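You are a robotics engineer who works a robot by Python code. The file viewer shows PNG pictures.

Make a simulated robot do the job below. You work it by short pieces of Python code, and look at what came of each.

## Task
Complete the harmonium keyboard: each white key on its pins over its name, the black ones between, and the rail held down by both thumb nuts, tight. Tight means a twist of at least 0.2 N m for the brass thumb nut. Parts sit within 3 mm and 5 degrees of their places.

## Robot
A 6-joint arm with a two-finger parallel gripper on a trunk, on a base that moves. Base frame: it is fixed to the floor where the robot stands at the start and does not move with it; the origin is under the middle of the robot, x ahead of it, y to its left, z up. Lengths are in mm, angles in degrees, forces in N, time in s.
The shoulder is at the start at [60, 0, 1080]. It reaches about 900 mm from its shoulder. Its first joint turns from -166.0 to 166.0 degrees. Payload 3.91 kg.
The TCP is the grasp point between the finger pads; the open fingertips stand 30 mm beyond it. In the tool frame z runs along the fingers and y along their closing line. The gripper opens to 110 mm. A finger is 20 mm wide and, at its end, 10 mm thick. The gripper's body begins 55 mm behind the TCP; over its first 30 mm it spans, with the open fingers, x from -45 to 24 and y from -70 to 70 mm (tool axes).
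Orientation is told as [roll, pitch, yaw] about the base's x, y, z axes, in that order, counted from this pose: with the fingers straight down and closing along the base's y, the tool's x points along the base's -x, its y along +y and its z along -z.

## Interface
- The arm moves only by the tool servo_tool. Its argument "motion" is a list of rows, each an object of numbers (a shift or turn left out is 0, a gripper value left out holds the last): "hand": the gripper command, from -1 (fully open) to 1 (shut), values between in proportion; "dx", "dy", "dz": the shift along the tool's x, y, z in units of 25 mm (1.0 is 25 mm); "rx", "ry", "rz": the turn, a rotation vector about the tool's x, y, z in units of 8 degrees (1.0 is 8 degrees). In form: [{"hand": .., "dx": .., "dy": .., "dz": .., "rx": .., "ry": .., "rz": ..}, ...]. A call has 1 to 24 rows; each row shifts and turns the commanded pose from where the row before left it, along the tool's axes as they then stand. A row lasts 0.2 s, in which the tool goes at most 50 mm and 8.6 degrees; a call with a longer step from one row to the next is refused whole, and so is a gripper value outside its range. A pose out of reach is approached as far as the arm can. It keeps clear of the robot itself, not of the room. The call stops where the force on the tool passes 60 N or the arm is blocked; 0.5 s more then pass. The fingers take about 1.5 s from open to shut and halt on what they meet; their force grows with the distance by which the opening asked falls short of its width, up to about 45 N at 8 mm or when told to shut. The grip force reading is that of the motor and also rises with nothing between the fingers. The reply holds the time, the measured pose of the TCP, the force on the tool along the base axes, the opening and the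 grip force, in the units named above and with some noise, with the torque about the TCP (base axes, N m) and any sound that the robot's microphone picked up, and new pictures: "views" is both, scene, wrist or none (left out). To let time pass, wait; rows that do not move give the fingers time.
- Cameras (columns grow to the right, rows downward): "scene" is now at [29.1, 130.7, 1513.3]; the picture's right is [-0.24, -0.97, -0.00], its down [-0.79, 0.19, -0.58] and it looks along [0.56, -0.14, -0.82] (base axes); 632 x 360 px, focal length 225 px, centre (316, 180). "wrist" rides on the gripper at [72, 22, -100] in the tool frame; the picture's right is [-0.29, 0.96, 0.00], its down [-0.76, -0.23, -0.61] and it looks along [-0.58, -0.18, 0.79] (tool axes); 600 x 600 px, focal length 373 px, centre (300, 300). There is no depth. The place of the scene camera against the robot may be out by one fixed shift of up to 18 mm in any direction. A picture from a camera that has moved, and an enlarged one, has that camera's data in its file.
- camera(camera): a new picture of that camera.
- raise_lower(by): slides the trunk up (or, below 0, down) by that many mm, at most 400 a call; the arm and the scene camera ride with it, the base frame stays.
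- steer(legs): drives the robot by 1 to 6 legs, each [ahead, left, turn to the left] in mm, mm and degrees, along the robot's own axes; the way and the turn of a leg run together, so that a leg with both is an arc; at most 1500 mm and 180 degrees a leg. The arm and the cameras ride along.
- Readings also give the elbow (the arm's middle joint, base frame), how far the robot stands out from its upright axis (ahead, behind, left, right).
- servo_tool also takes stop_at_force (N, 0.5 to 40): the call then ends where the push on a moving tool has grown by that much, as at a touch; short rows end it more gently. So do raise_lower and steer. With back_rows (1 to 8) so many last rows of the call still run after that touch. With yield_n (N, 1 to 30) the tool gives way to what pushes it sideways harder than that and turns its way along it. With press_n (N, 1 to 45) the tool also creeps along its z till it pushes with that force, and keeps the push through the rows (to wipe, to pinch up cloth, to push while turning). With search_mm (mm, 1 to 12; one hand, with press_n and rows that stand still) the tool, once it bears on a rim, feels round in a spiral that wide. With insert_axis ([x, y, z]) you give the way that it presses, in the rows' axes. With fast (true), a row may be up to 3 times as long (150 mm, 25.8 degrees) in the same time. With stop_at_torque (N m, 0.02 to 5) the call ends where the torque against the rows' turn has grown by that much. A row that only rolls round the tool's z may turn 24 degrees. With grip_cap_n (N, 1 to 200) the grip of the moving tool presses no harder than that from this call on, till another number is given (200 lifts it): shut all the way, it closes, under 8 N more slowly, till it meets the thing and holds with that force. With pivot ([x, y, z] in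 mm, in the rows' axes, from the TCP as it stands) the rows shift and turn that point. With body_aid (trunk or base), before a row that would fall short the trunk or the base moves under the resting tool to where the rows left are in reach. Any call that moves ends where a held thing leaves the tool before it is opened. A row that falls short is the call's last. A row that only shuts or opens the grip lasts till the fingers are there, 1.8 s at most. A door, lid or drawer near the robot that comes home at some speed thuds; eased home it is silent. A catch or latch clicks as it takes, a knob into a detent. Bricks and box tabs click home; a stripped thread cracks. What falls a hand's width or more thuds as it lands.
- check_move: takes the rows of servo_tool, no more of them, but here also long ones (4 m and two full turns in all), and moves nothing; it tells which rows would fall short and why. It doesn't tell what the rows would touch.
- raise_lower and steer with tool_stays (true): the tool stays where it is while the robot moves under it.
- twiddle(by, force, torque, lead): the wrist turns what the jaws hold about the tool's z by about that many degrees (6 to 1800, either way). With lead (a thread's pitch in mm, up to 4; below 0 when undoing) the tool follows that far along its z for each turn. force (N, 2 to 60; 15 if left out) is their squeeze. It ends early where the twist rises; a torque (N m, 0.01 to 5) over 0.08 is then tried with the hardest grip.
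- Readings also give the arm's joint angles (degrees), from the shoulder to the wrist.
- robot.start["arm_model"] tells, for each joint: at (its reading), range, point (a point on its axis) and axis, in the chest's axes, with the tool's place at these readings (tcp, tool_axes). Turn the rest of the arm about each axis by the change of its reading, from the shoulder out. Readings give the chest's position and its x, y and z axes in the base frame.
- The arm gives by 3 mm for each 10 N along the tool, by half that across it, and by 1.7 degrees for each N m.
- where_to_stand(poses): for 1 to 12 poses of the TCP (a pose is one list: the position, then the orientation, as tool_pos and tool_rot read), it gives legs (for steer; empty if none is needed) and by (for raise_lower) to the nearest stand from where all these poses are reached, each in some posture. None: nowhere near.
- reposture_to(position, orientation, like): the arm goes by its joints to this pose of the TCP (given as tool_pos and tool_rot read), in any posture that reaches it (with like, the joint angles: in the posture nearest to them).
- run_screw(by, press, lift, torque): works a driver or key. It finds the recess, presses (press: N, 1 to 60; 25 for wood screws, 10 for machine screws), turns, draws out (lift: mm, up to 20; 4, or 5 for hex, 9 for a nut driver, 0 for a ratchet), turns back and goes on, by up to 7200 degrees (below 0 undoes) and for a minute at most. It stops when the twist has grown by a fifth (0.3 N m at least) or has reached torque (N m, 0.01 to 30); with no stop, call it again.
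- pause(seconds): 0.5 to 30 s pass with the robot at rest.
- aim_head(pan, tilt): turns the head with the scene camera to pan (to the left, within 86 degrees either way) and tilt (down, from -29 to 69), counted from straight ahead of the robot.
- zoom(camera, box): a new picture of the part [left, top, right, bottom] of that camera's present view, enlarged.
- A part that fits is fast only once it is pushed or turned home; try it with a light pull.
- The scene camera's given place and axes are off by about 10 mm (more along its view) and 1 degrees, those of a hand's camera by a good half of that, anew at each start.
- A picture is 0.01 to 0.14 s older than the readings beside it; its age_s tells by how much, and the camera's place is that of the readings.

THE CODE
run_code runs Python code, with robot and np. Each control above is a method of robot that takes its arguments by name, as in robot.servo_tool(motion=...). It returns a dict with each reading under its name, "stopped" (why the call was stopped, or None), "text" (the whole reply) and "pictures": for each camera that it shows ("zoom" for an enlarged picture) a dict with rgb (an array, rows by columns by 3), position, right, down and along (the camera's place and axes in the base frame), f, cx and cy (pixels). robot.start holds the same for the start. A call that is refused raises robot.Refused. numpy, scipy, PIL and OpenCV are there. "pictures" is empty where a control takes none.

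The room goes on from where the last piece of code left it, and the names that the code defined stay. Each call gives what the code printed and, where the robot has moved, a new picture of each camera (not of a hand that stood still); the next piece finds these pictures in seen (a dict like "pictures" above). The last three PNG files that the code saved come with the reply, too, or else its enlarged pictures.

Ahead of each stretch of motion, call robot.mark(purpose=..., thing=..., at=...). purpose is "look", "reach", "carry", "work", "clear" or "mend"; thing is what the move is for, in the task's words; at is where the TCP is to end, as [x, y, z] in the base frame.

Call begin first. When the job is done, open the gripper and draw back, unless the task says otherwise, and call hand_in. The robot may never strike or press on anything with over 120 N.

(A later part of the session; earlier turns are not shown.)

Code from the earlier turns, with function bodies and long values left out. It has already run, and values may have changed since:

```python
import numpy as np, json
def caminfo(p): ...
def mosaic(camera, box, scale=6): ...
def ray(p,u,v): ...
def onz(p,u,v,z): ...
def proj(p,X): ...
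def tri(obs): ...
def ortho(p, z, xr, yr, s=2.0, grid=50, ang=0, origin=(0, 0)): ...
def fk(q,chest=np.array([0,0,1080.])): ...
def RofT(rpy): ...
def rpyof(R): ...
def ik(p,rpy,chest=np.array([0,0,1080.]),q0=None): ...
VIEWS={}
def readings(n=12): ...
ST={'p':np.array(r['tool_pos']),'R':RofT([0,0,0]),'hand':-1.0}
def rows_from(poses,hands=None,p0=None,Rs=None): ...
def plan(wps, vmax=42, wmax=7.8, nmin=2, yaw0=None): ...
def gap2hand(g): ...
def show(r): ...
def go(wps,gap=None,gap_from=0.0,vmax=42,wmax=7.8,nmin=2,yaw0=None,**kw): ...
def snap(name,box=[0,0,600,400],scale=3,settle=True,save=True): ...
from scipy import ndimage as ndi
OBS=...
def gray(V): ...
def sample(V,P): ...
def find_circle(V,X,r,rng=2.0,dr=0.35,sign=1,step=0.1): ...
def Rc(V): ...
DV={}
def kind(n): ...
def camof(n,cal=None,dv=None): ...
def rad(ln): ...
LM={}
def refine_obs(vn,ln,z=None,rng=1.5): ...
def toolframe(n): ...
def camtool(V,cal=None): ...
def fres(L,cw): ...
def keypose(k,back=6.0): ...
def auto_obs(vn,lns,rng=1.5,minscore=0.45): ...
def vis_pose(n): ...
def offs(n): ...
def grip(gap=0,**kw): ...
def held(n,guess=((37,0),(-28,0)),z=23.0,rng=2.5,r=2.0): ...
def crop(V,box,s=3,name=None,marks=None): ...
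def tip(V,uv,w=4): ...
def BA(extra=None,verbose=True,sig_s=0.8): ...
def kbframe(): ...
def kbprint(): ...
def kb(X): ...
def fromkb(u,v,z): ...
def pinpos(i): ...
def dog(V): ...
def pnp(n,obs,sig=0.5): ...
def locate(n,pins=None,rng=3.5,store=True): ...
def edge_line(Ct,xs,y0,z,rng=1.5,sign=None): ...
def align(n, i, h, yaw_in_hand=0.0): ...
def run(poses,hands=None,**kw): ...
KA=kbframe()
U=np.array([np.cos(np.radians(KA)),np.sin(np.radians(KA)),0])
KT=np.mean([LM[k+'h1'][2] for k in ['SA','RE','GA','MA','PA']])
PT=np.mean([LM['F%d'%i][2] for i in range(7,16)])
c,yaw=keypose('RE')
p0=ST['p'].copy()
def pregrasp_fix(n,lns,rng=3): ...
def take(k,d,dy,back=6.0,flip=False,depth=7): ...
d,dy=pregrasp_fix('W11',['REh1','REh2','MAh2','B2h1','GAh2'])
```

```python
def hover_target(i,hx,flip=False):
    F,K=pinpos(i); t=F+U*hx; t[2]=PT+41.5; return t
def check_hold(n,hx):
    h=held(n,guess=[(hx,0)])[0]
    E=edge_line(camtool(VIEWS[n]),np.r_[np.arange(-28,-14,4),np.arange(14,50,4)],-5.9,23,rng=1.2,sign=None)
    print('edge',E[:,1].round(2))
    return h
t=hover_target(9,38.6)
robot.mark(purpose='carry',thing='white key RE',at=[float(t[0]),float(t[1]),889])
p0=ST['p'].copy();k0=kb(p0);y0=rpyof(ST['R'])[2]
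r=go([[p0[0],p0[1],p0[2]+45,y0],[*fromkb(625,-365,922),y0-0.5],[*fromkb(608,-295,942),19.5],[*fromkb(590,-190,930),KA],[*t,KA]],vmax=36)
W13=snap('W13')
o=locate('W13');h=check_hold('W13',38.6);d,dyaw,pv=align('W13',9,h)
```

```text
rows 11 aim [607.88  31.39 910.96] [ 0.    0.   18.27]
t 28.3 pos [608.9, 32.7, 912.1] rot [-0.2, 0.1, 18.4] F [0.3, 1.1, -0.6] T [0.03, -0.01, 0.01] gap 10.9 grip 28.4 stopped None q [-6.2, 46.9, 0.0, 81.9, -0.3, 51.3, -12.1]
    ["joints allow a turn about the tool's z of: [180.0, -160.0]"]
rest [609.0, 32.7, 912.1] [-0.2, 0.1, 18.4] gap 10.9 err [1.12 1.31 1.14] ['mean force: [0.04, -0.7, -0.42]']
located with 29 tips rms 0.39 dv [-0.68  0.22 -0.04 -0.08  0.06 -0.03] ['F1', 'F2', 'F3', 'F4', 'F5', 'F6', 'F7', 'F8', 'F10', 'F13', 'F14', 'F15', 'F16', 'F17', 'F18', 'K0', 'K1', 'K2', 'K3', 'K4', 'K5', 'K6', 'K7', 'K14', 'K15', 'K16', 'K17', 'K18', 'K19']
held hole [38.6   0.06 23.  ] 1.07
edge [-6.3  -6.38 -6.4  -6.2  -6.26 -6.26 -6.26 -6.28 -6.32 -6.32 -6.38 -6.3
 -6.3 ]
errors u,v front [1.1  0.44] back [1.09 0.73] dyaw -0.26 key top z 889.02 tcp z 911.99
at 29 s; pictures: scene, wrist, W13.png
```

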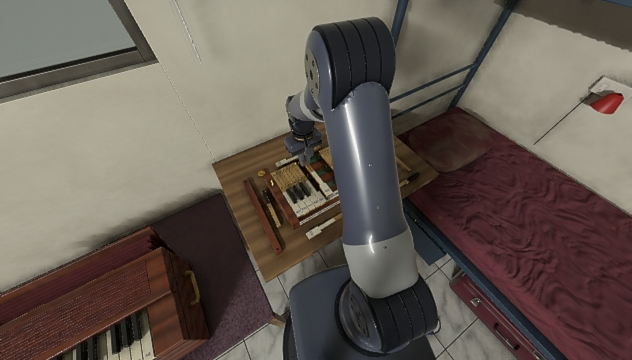

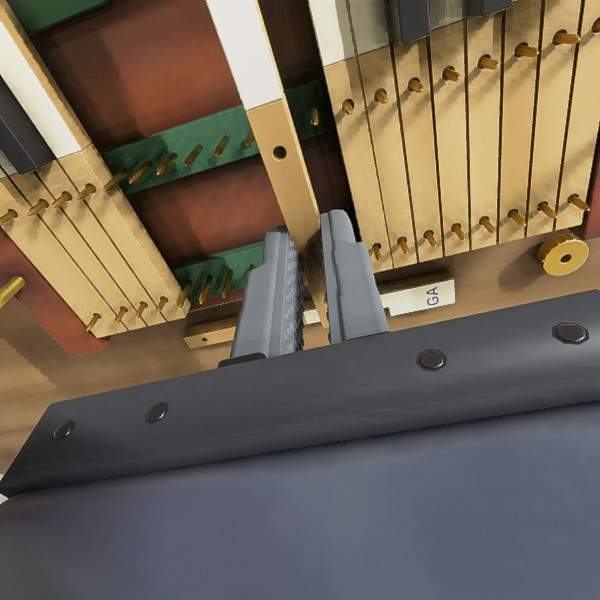

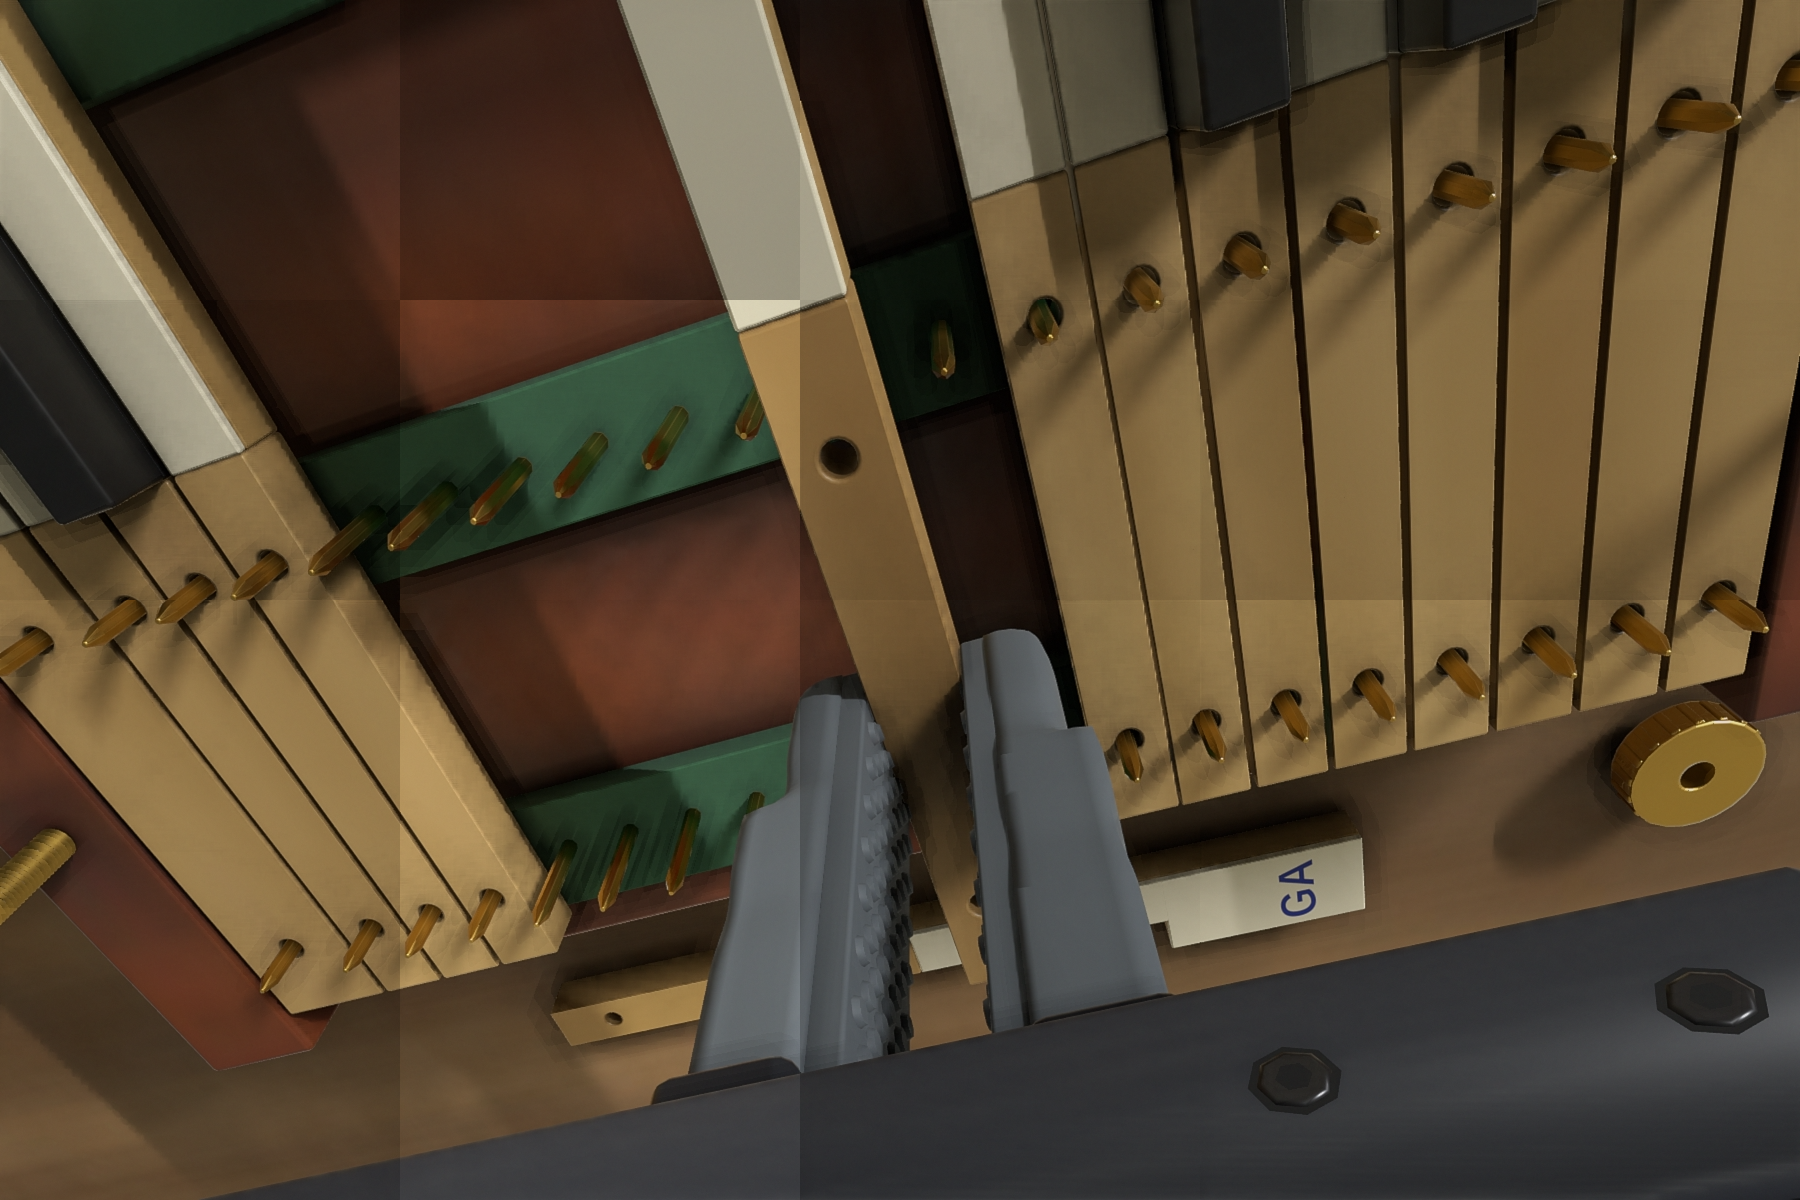

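```python
def end_edge(Ct,x0,y0,z,rng=3.0):
    xs=np.arange(x0-rng,x0+rng,0.03)
    P=np.stack([np.add.outer(xs,np.zeros(7)),np.add.outer(0*xs,np.linspace(-0.6,0.6,7))+y0,np.full((len(xs),7),z)],-1)
    uv=proj(Ct,P)-0.5
    g=np.stack([ndi.map_coordinates(Ct['rgb'][...,c].astype(np.float32),[uv[...,1],uv[...,0]],order=1).mean(1) for c in range(3)],1)
    d=np.linalg.norm(ndi.gaussian_filter1d(g,6,order=1,axis=0),axis=1)
    return xs[np.argmax(d)],d.max()
def depth_in_hand(n,hx,L=None):
    Ct=camtool(VIEWS[n]); h,s=find_circle(Ct,[hx,0,23],2.0,rng=2.5)
    xe,q=end_edge(Ct,h[0]-80,-4.9,23); xc,q2=end_edge(Ct,h[0]+15,0,23,rng=2)
    print(n,'hole',h.round(2),'to end',round(h[0]-xe,2),round(q,2),'to cap',round(xc-h[0],2))
    if L:
        cp=Ct['position']; k=L/(h[0]-xe); h=cp+(h-cp)*k; print('  hole in hand',h.round(2)); return h
depth_in_hand('W7',37.7);depth_in_hand('W8',37.7);depth_in_hand('W12',38.6);depth_in_hand('W13',38.6)
C=camof('W5'); a,b=LM['SAh1'],LM['SAh2'];u=(b-a)/65
print((onz(C,982,835.5,KT)-a)@u)
```

```text
W7 hole [37.73  0.14 23.  ] to end 79.82 5.97 to cap 15.04
W8 hole [37.73  0.23 23.  ] to end 79.82 5.03 to cap 15.01
W12 hole [3.86e+01 3.00e-02 2.30e+01] to end 80.96 3.64 to cap 15.19
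W13 hole [38.6   0.06 23.  ] to end 80.84 2.07 to cap 15.31
79.72453885548627
at 29 s; pictures: none, as the robot has not moved
```

```python
def insert(n,i,h,yaw_in_hand=0.0,zend=889.0):
    d,dyaw,pv=align(n,i,h,yaw_in_hand)
    y=rpyof(ST['R'])[2]+dyaw; p0=ST['p']+d; D=pv[2]-zend
    poses=[(p0+[0,0,-dz],RofT([0,0,y])) for dz in [1.5,4,8,12.5,17,D-2,D]]
    return run(poses,stop_at_force=7)
h=depth_in_hand('W13',38.6,L=79.78)
r=insert('W13',9,h)
W14=snap('W14',box=[150,0,450,400],settle=False)
```

```text
W13 hole [38.6   0.06 23.  ] to end 80.84 2.07 to cap 15.31
  hole in hand [39.04  0.3  21.31]
errors u,v front [0.66 0.68] back [0.65 0.97] dyaw -0.26 key top z 890.71 tcp z 911.99
aim [607.53  30.37 887.96]
t 30.6 pos [607.3, 31.1, 887.9] rot [-0.3, -0.2, 18.0] F [3.8, 0.5, 0.8] T [0.01, -0.11, -0.01] gap 10.9 grip 29.5 stopped None q [-6.1, 49.2, 0.0, 82.6, -0.3, 47.9, -11.7]
    ["joints allow a turn about the tool's z of: [180.0, -160.0]"]
at 31 s; pictures: scene, wrist, W14.png
```

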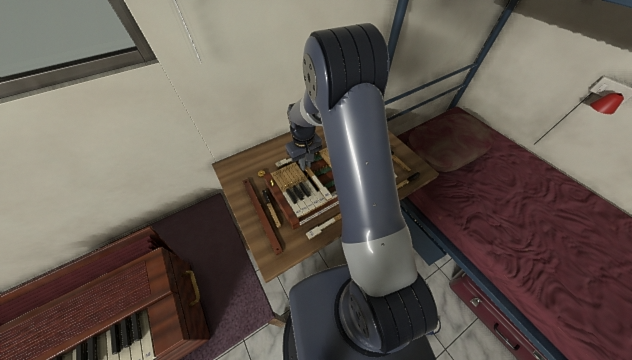

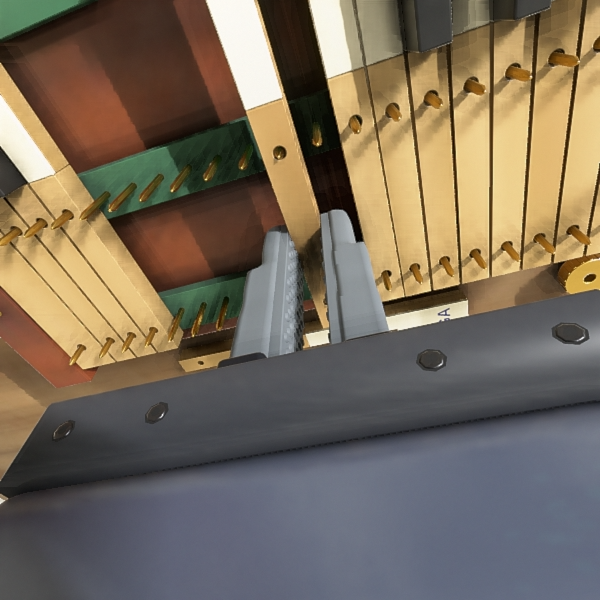

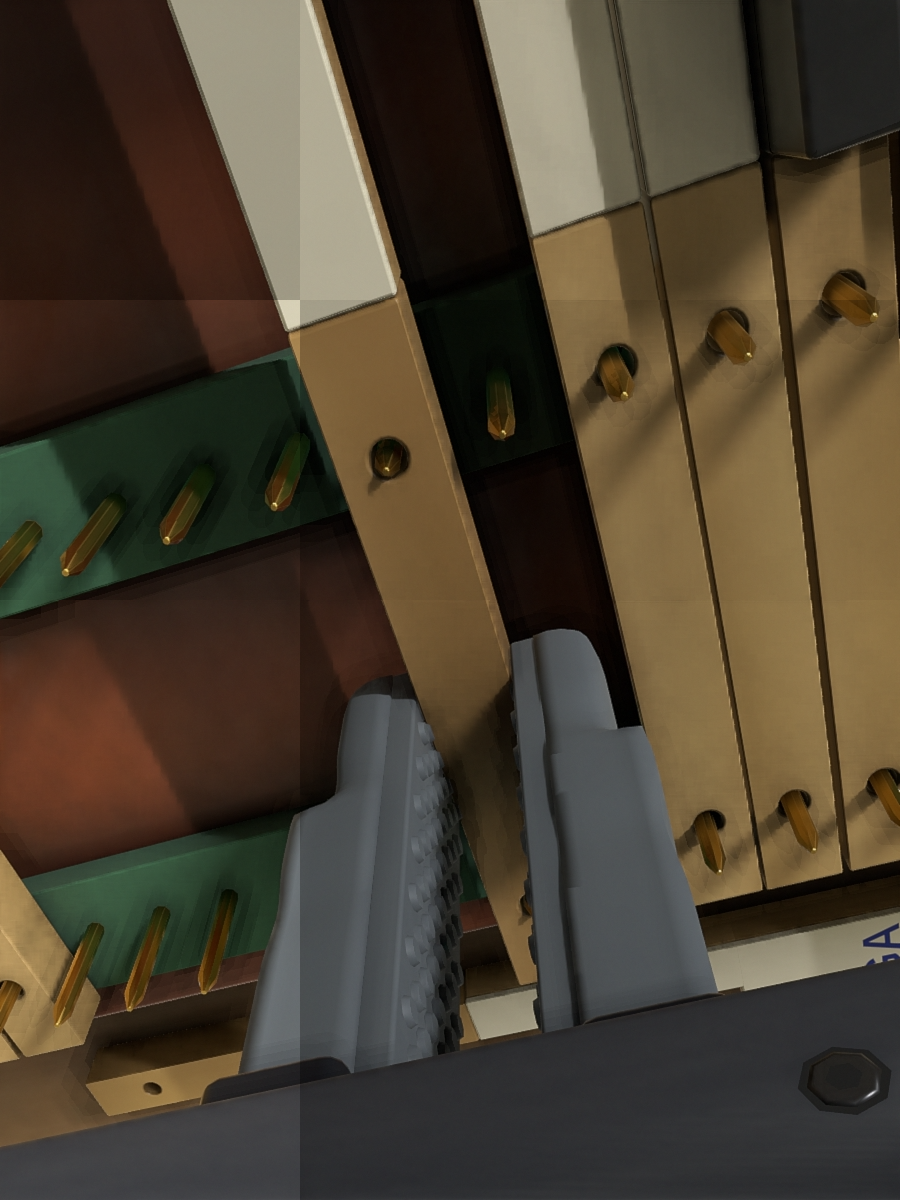

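```python
def seat_check(n,i):
    # height of the key's top at its two holes, from the hole rims round the pins
    C=camof(n);out=[]
    for s in 'FK':
        best=None
        for z in np.arange(854,869,0.5):
            X=LM[s+str(i)].copy();X[2]=z
            Y,sc=find_circle(C,X,2.1,rng=0.6)
            if best is None or sc>best[0]: best=(sc,z)
        out.append((round(best[0],2),best[1]))
    return out
robot.mark(purpose='clear',thing='white key RE',at=[607,31,905])
r=grip(24)
W15=snap('W15',settle=False)
o=locate('W15',store=False)
```

```text
t 31.2 pos [607.3, 28.6, 888.2] rot [-0.3, 0.0, 18.1] F [-0.7, -3.2, -0.2] T [-0.08, 0.0, 0.02] gap 23.7 grip 0.1 stopped None q [-6.0, 49.1, 0.0, 82.9, -0.5, 47.8, -11.7]
    ['mean force: [1.33, -0.73, -0.34]', "joints allow a turn about the tool's z of: [180.0, -160.0]"]
located with 26 tips rms 0.34 dv [ 0.17 -0.03 -0.42 -0.06 -0.09 -0.07] ['F2', 'F3', 'F4', 'F5', 'F6', 'F7', 'F8', 'F9', 'F10', 'F11', 'F12', 'F13', 'F14', 'F15', 'F16', 'F17', 'K2', 'K3', 'K4', 'K5', 'K6', 'K9', 'K15', 'K16', 'K17', 'K18']
at 31 s; pictures: scene, wrist, W15.png
```

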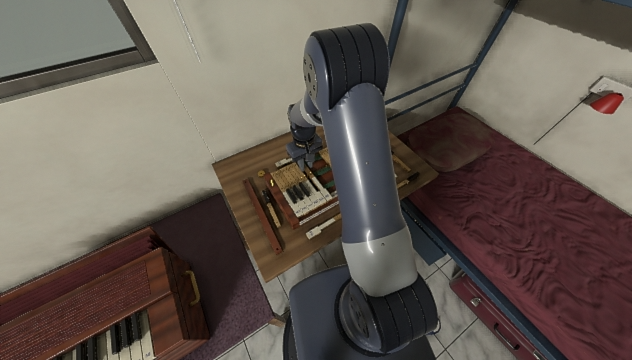

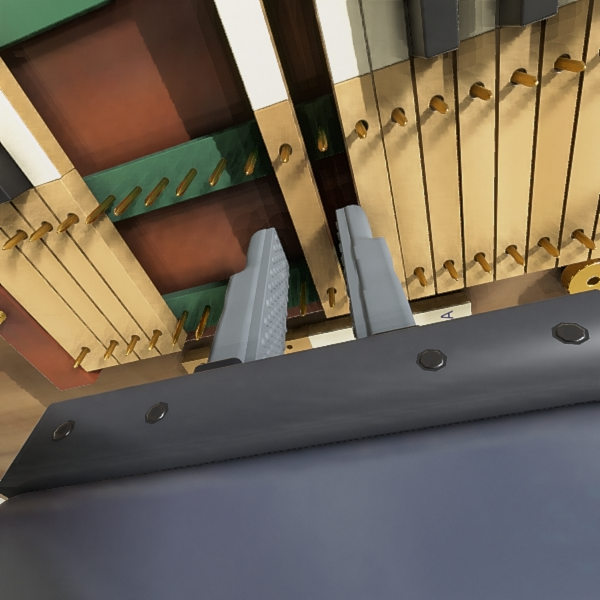

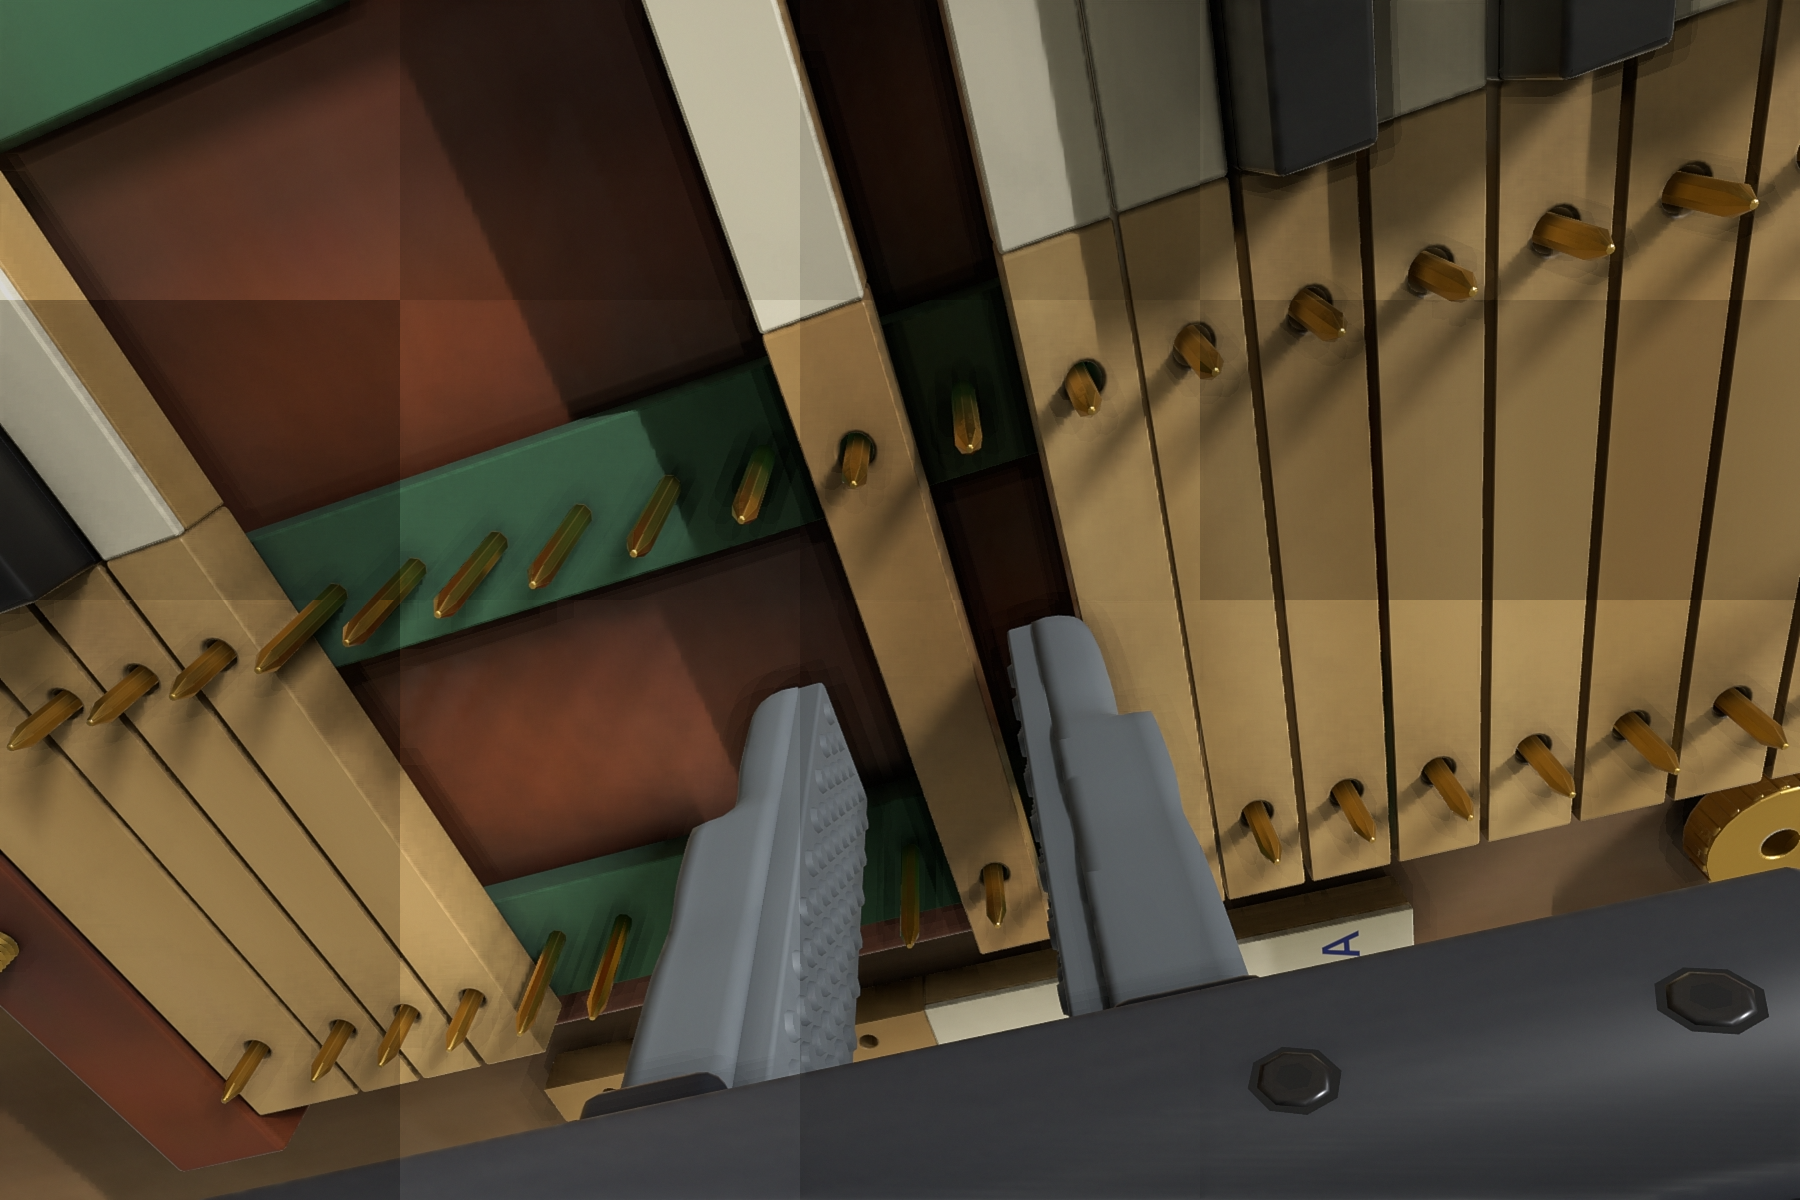

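```python
p,R=vis_pose('W15');print(kb(p).round(2),rpyof(R).round(2),kb(ST['p']).round(2))
c,yaw=keypose('GA');print(c,yaw,kb(c))
robot.mark(purpose='reach',thing='white key GA',at=[float(c[0]),float(c[1]),float(KT+23)])
p0=ST['p'].copy();y0=rpyof(ST['R'])[2]
poses=[(p0,ST['R']),(p0+[0,0,1],ST['R'])]+plan([[p0[0]+1,p0[1],p0[2]+28,y0-1],[(p0[0]+c[0])/2,(p0[1]+c[1])/2,925,-30],[c[0]-5,c[1]+2,912,yaw+6],[c[0],c[1],872,yaw]])
hands=[gap2hand(18)]*6+[gap2hand(30)]*(len(poses)-6)
r=run(poses,hands)
W16=snap('W16')
d,dy=pregrasp_fix('W16',['GAh1','GAh2'])
```

```text
[ 585.12 -161.97  888.3 ] [-0.41 -0.13 18.05] [ 586.42 -161.65  887.96]
[727.31137457 -17.37833546 811.62798424] -72.24931057665208 [ 685.18628731 -244.5477332   811.62798424]
aim [727.31 -17.38 872.  ]
t 35.0 pos [727.4, -16.7, 871.1] rot [-0.1, 0.1, -72.3] F [-0.4, -0.2, -1.1] T [-0.02, 0.02, 0.0] gap 29.9 grip 0.0 stopped None q [-0.2, 65.5, 0.0, 51.7, 0.0, 62.9, 72.5]
    ["joints allow a turn about the tool's z of: [100.0, -240.0]"]
rest [727.2, -16.6, 871.2] [0.0, 0.1, -72.2] gap 29.9 err [-0.11  0.78 -0.8 ] ['mean force: [-0.37, 0.49, 0.27]']
GAh1 score 1.01 shift [-0.94 -0.54] px [860. 376.]
GAh2 score 1.05 shift [-1.2  -0.06] px [976. 764.]
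dv [ 0.89  0.83  1.31  0.   -0.02  0.06] {'GAh1': np.float64(0.11), 'GAh2': np.float64(0.16)}
cmd-vis [ 0.61 -0.18 -0.97] -0.16
at 36 s; pictures: scene, wrist, W16.png
```

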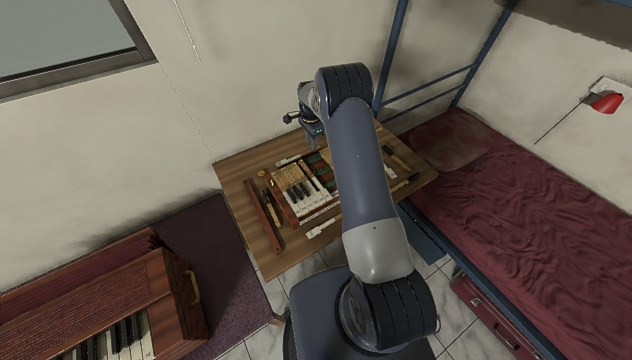

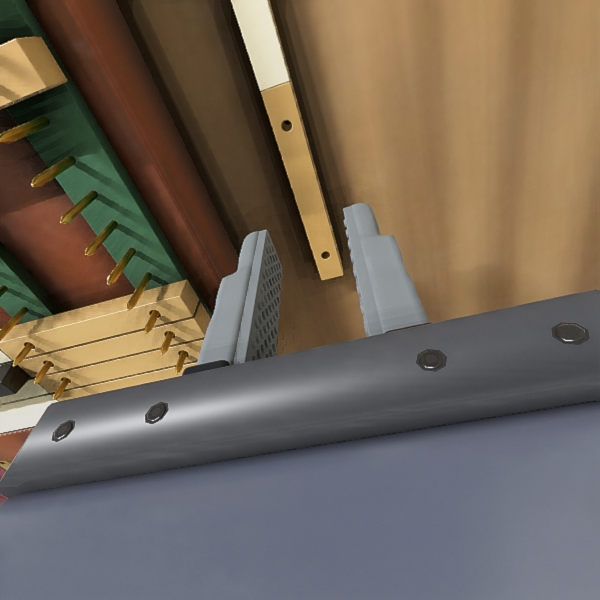

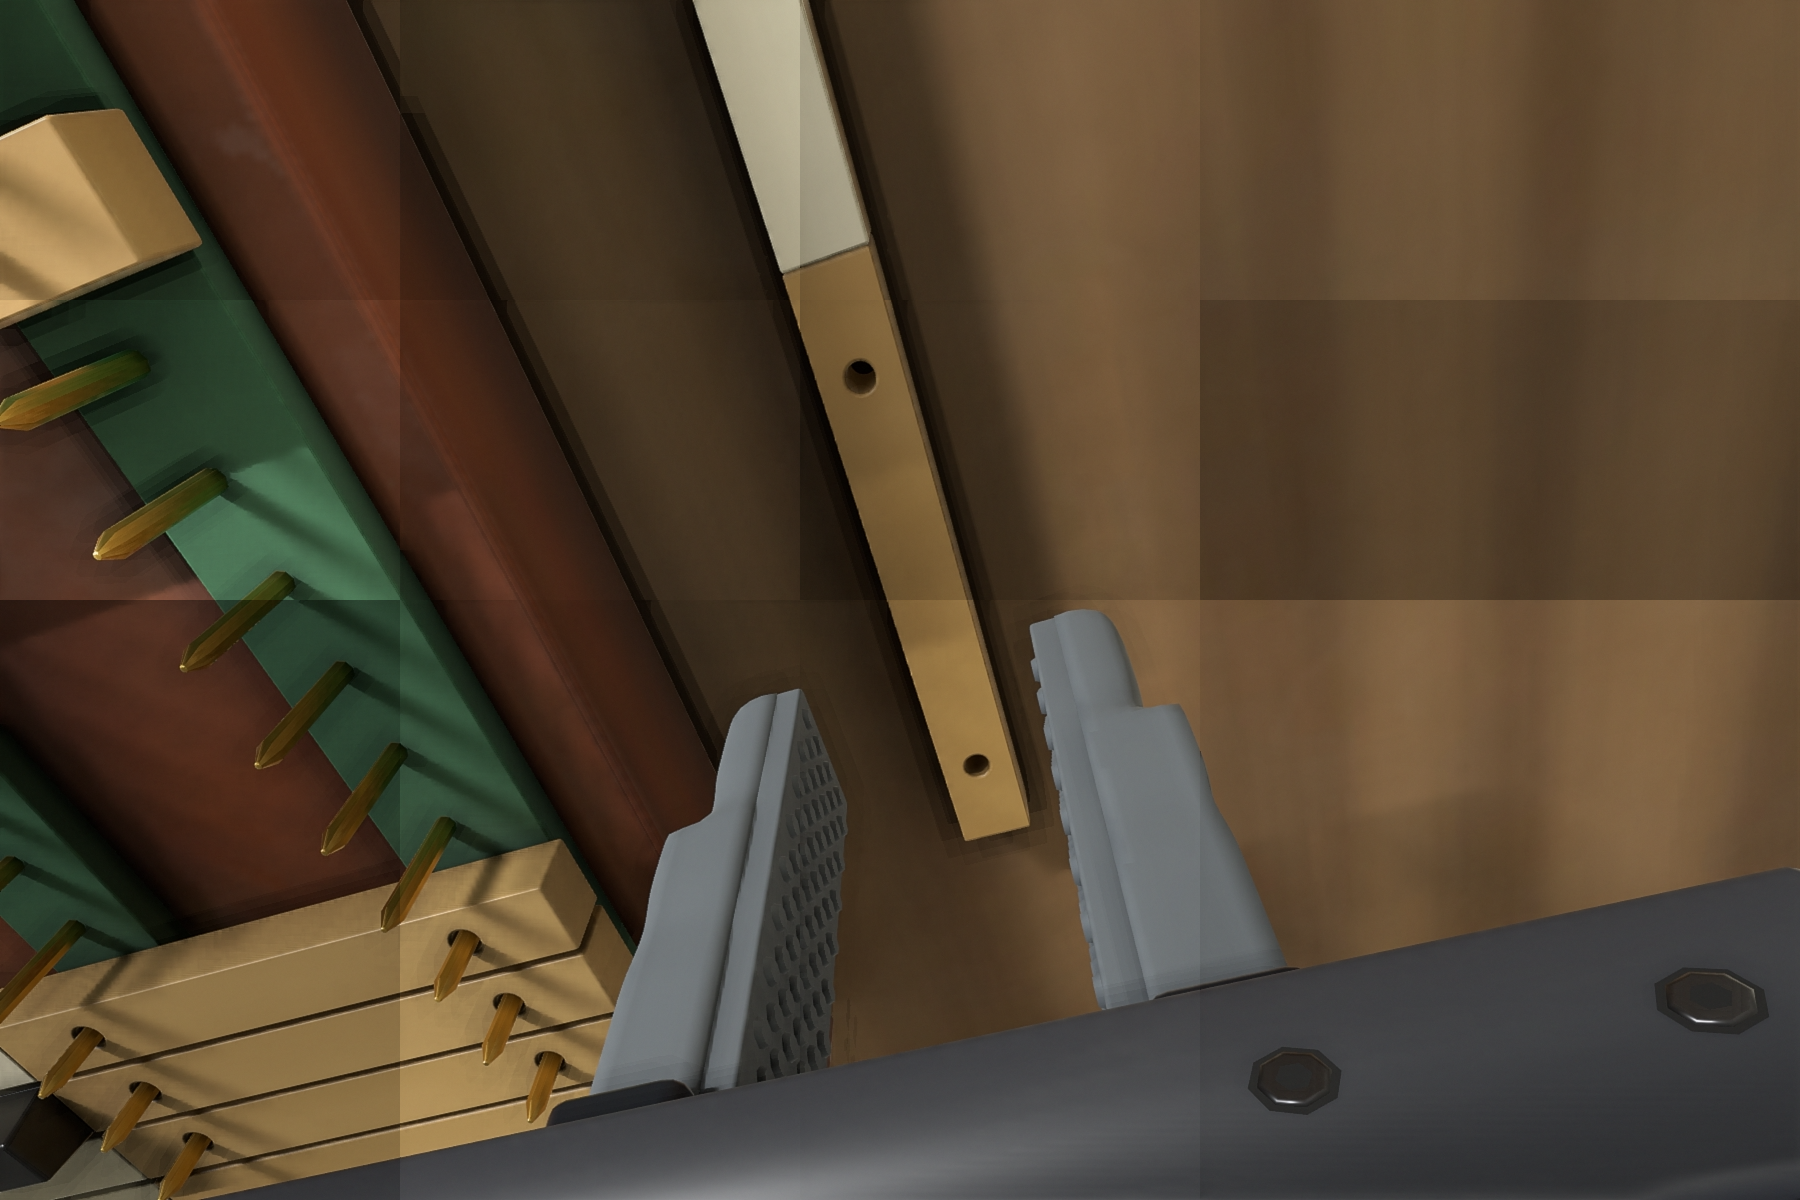

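```python
for l,uv in dict(K11=(97,553),K12=(183,668),K13=(258,765),K14=(324,851),K15=(386,927),K16=(438,997),K17=(487,1061),K18=(530,1118),F16=(43,1096),F17=(104,1148)).items():
    q,s=tip(W16,uv,3); OBS['W16'][l]=q
BA(extra=fres,verbose=False);BA(extra=fres)
KA=kbframe();U=np.array([np.cos(np.radians(KA)),np.sin(np.radians(KA)),0]);Vv=np.array([-U[1],U[0],0])
KT=np.mean([LM[k+'h1'][2] for k in ['SA','RE','GA','MA','PA']]);PT=np.mean([LM['F%d'%i][2] for i in range(7,16)]);print(KT,PT)
X,e=tri([(camof('W16'),541,887),(camof('W4z'),438,950),(camof('W13'),556,951),(camof('W8'),435,995)]);print('seated corner',kb(X).round(2),e)
print('cam in tool',camtool(W16)['position'])
d,dy=offs('W16'); d[2]=0.4
r=take('GA',d,dy)
W17=snap('W17',box=[150,0,450,400],settle=False)
h=depth_in_hand('W17',38.5,L=79.78)
```

```text
cal w [-3.84  4.33 -4.57 -0.4  -0.23 -0.23] sd [0.22 0.23 0.45 0.05 0.06 0.07]
cal s [-1.94 -1.2  15.   -0.11 -0.38 -0.22] keytop z 811.78 hole dist 64.99
cal w [-3.84  4.33 -4.57 -0.4  -0.23 -0.23] sd [0.22 0.23 0.45 0.05 0.06 0.07]
cal s [-1.94 -1.2  15.   -0.11 -0.38 -0.22] keytop z 811.78 hole dist 64.99
M0 22 rms px 0.12 max 0.48 dv [ 0.13 -0.05  0.03  0.    0.    0.  ]
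M1 22 rms px 0.12 max 0.33 dv [-0.09  0.05 -0.07 -0.   -0.   -0.  ]
W0 7 rms px 0.04 max 0.08 dv [-0.64  0.78 -0.12  0.07  0.06  0.04]
W3 27 rms px 0.19 max 0.61 dv [ 0.41 -0.24  0.22  0.    0.01  0.03]
W4 9 rms px 0.13 max 0.27 dv [-0.13 -0.54 -0.67  0.    0.   -0.  ]
W5 3 rms px 0.12 max 0.19 dv [ 0.12 -0.5   0.12  0.   -0.01 -0.05]
W6 2 rms px 0.1 max 0.14 dv [-1.03  0.05 -0.73 -0.    0.04  0.03]
W4z 33 rms px 0.25 max 0.68 dv [-0.13 -0.54 -0.67  0.    0.   -0.  ]
W8 27 rms px 0.12 max 0.44 dv [ 0.51  0.49  0.25 -0.03  0.02 -0.01]
W9 26 rms px 0.12 max 0.31 dv [ 0.2   0.16  0.45 -0.   -0.1  -0.06]
W11 5 rms px 0.13 max 0.21 dv [ 0.49 -1.2  -0.14  0.    0.01  0.06]
W13 29 rms px 0.17 max 0.78 dv [-0.83  0.16 -0.07 -0.06  0.04 -0.03]
W16 12 rms px 0.14 max 0.38 dv [ 0.68  0.71  0.7  -0.06 -0.03 -0.01]
kb yaw by rows 18.26187763776405 by pairs 18.241538490363745
811.784648805075 869.6616153574776
seated corner [ 628.27 -244.83  857.8 ] [0.08, 0.16, 0.23, 0.04]
cam in tool [  72.47929826   18.135782   -106.26665093]
cmd-vis [ 0.91  0.06 -0.44] -0.09
aim [727.92 -17.33 835.18]
t 37.4 pos [727.4, -16.9, 834.2] rot [0.0, -0.2, -72.5] F [-0.1, 0.6, 0.5] T [-0.03, 0.0, 0.01] gap 11.4 grip 20.5 stopped None q [-0.3, 69.1, 0.0, 51.4, -0.2, 59.4, 73.0]
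    ['mean force: [0.09, -0.16, 0.1]', "joints allow a turn about the tool's z of: [100.0, -240.0]"]
W17 hole [38.56  0.08 23.  ] to end 79.16 5.53 to cap 14.98
  hole in hand [38.29 -0.06 24.01]
at 37 s; pictures: scene, wrist, W17.png
```

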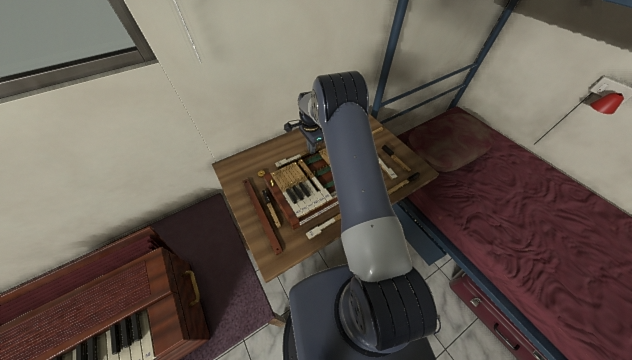

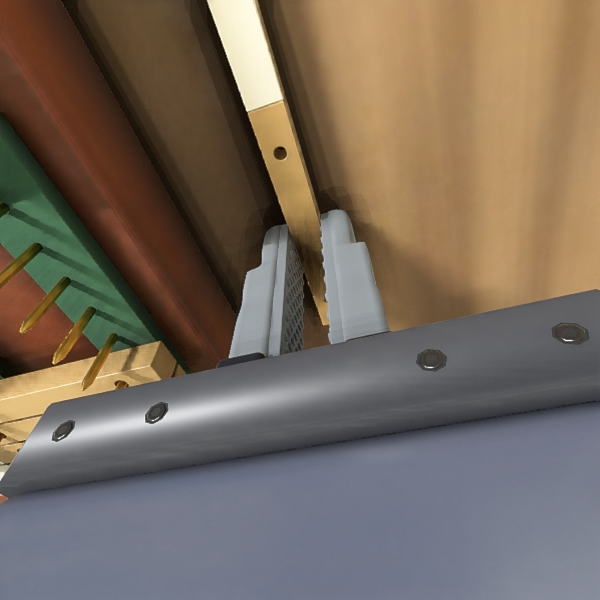

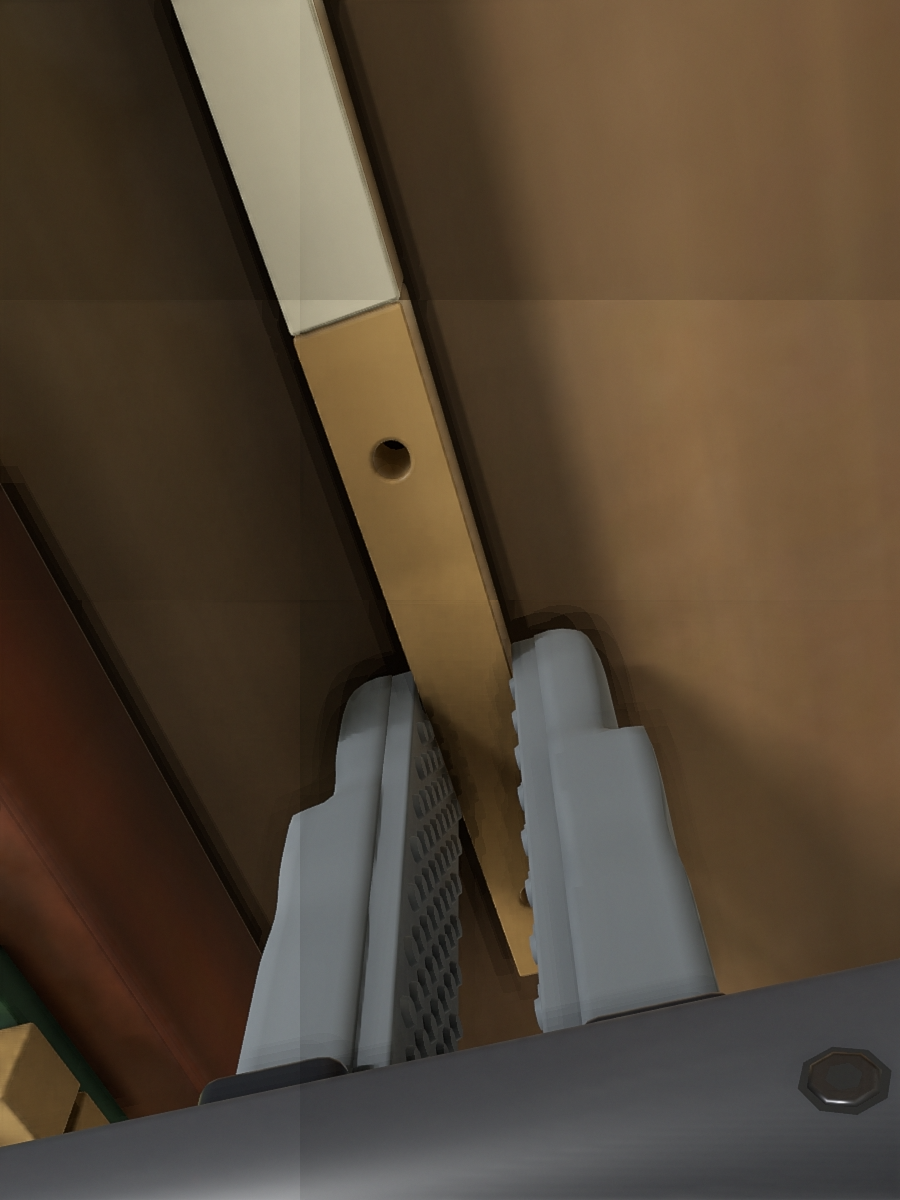

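```python
t=hover_target(11,38.3);t[2]+=0.5
robot.mark(purpose='carry',thing='white key GA',at=[float(t[0]),float(t[1]),890])
p0=ST['p'].copy();k0=kb(p0);y0=rpyof(ST['R'])[2]
r=go([[p0[0],p0[1],p0[2]+50,y0],[*fromkb(k0[0]-5,k0[1]+3,925),y0+6],[*fromkb(635,-215,940),-27],[*fromkb(590,-189,928),KA-4],[*t,KA]],vmax=36)
W18=snap('W18')
o=locate('W18');check_hold('W18',38.5);h=depth_in_hand('W18',38.5,L=79.78);_=align('W18',11,h)
```

```text
rows 15 aim [615.63   6.22 911.66] [ 0.    0.   18.26]
t 41.0 pos [614.1, 7.0, 910.9] rot [0.2, 0.0, 18.1] F [-1.0, -0.1, -0.6] T [0.0, 0.01, 0.02] gap 11.1 grip 29.8 stopped None q [-2.9, 47.2, 0.0, 81.0, 0.3, 51.7, -15.3]
    ["joints allow a turn about the tool's z of: [180.0, -150.0]"]
rest [613.9, 6.8, 910.9] [0.0, 0.1, 18.1] gap 11.1 err [-1.73  0.58 -0.76] ['mean force: [-0.37, 0.31, 0.15]']
located with 24 tips rms 0.3 dv [ 0.47 -1.26  0.92 -0.06 -0.13 -0.  ] ['F3', 'F4', 'F5', 'F6', 'F7', 'F8', 'F9', 'F10', 'F15', 'F16', 'F17', 'F18', 'K2', 'K3', 'K4', 'K5', 'K6', 'K7', 'K8', 'K9', 'K16', 'K17', 'K18', 'K19']
held hole [38.47  0.3  23.  ] 1.01
edge [-5.72 -5.84 -5.9  -5.92 -5.74 -5.72 -5.74 -5.76 -5.76 -5.82 -5.84 -5.76
 -5.78]
W18 hole [38.47  0.3  23.  ] to end 79.1 3.23 to cap 15.04
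  hole in hand [38.18  0.15 24.11]
errors u,v front [-1.1   0.72] back [-1.08  0.61] dyaw 0.1 key top z 888.38 tcp z 912.5
at 41 s; pictures: scene, wrist, W18.png
```

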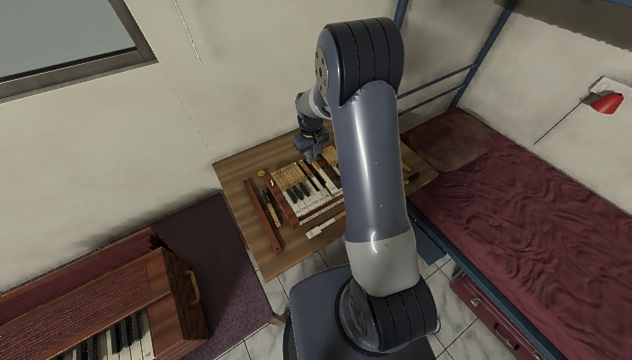

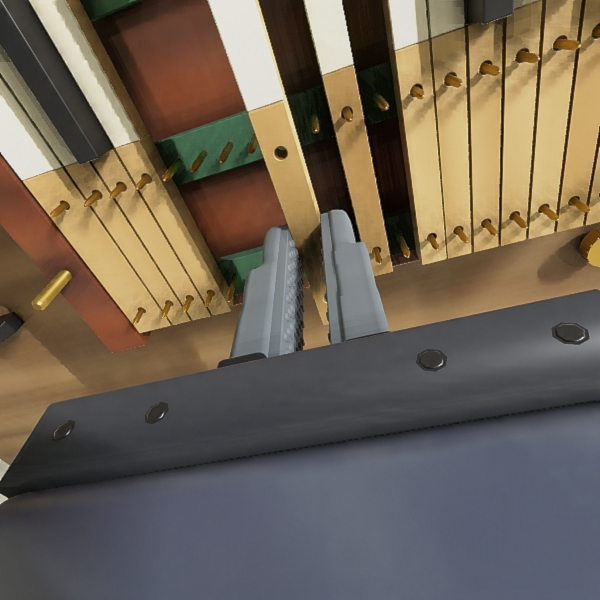

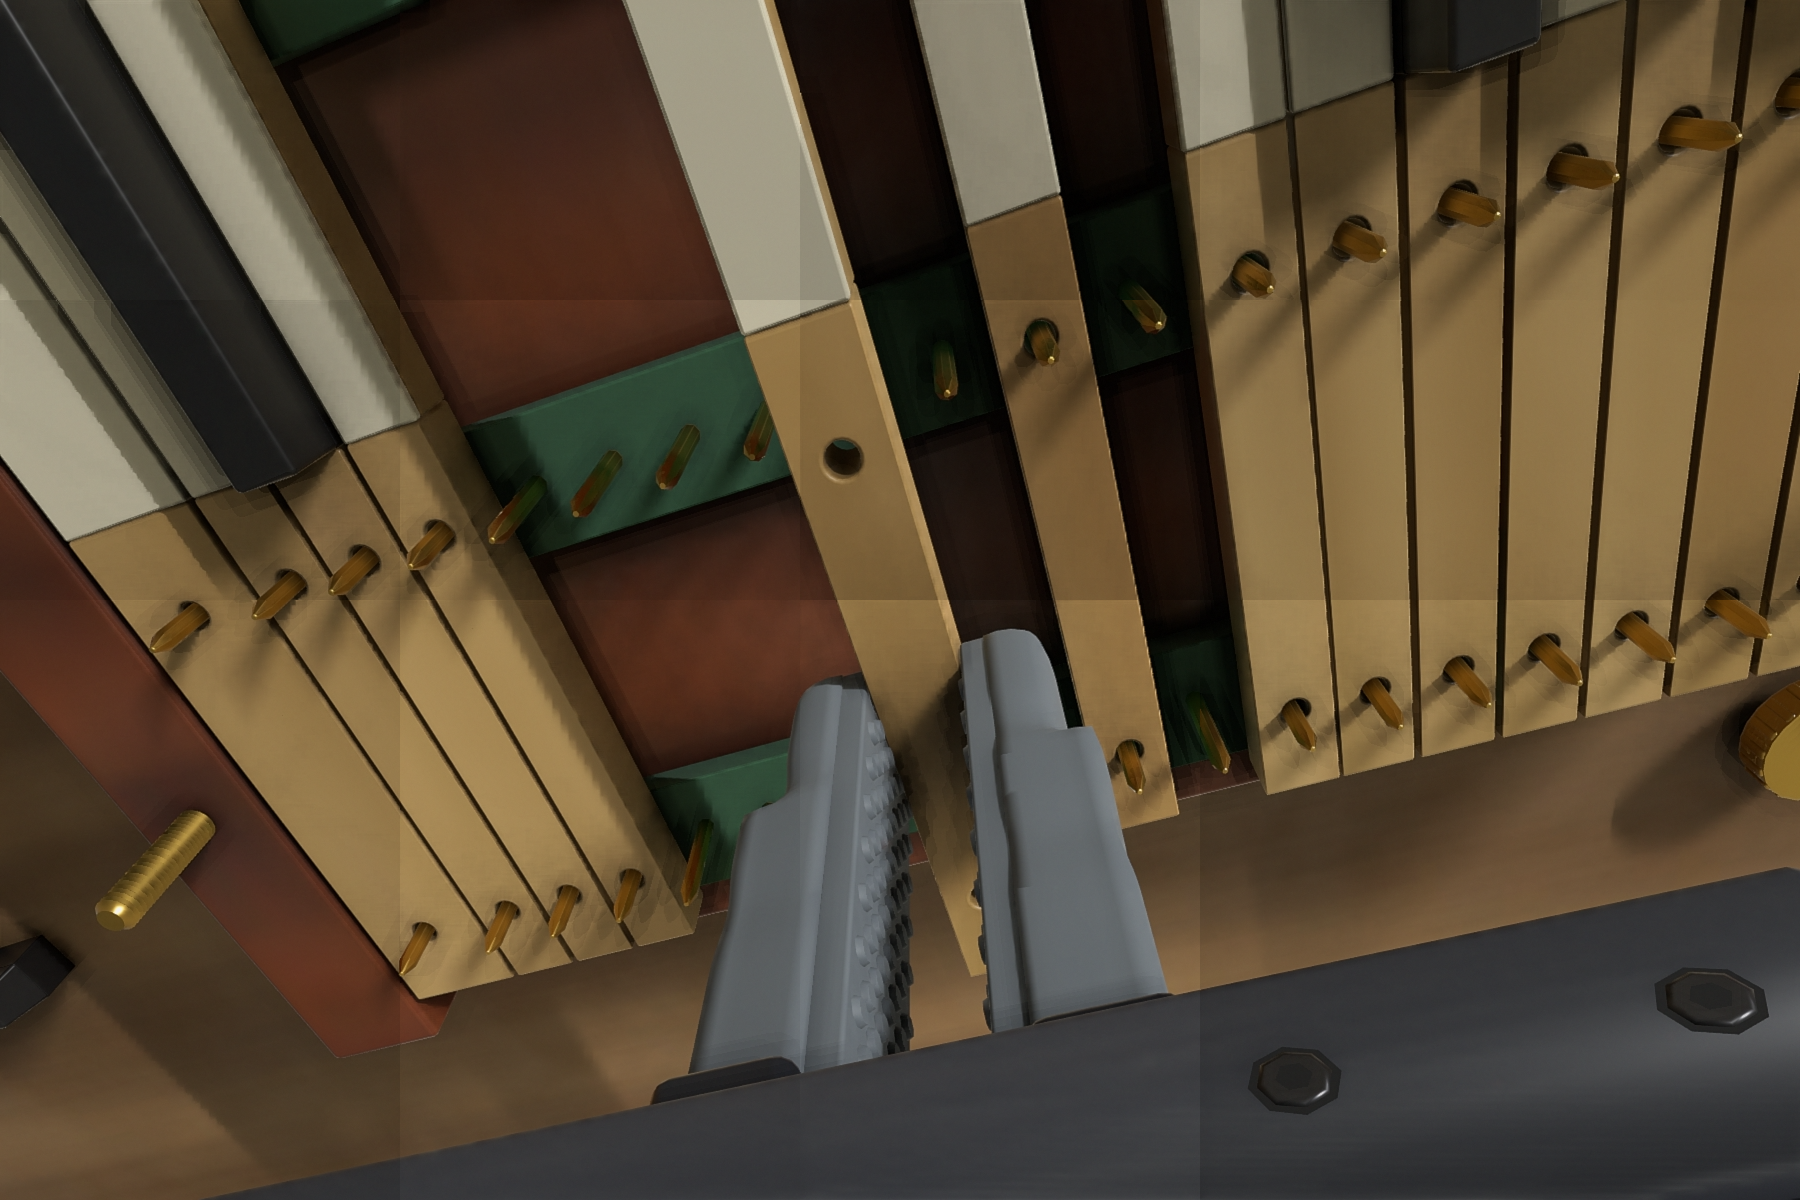

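```python
def insert_release(n,i,h,thing,nm,yaw_in_hand=0.0,zend=890.5,gap=19):
    r=insert(n,i,h,yaw_in_hand,zend)
    if r['stopped'] or r['ft_force'][2]>3:
        print('NOT FREE'); snap(nm,settle=False); return False
    robot.mark(purpose='clear',thing=thing,at=[float(ST['p'][0]),float(ST['p'][1]),910])
    grip(gap); snap(nm,settle=False); locate(nm,store=False); p,R=vis_pose(nm); print('vis',kb(p).round(2),rpyof(R).round(2),'cmd',kb(ST['p']).round(2)); return True
insert_release('W18',11,h,'white key GA','W19')
```

```text
errors u,v front [-1.1   0.72] back [-1.08  0.61] dyaw 0.1 key top z 888.38 tcp z 912.5
aim [616.87   5.94 889.66]
t 43.4 pos [616.3, 3.4, 888.8] rot [0.1, 0.1, 18.1] F [-0.4, 1.1, -0.2] T [0.03, -0.02, 0.02] gap 11.1 grip 29.6 stopped None q [-2.9, 50.0, 0.0, 80.8, 0.1, 49.3, -15.3]
    ["joints allow a turn about the tool's z of: [180.0, -150.0]"]
t 43.9 pos [616.5, 6.2, 889.7] rot [0.1, 0.2, 18.1] F [-1.0, 0.3, -0.8] T [0.0, 0.0, 0.02] gap 19.1 grip 0.1 stopped None q [-3.0, 50.0, 0.0, 80.7, 0.1, 49.4, -15.2]
    ['mean force: [0.09, 0.03, -0.19]', "joints allow a turn about the tool's z of: [180.0, -150.0]"]
located with 25 tips rms 0.31 dv [-0.29 -0.82  0.25  0.02  0.07  0.  ] ['F4', 'F5', 'F6', 'F7', 'F8', 'F9', 'F10', 'F11', 'F12', 'F13', 'F14', 'F15', 'F16', 'F17', 'F18', 'K3', 'K4', 'K5', 'K6', 'K7', 'K8', 'K11', 'K17', 'K18', 'K19']
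vis [ 587.25 -187.19  889.58] [ 0.11  0.11 18.18] cmd [ 587.66 -187.66  889.66]
at 44 s; pictures: scene, wrist, W19.png
```

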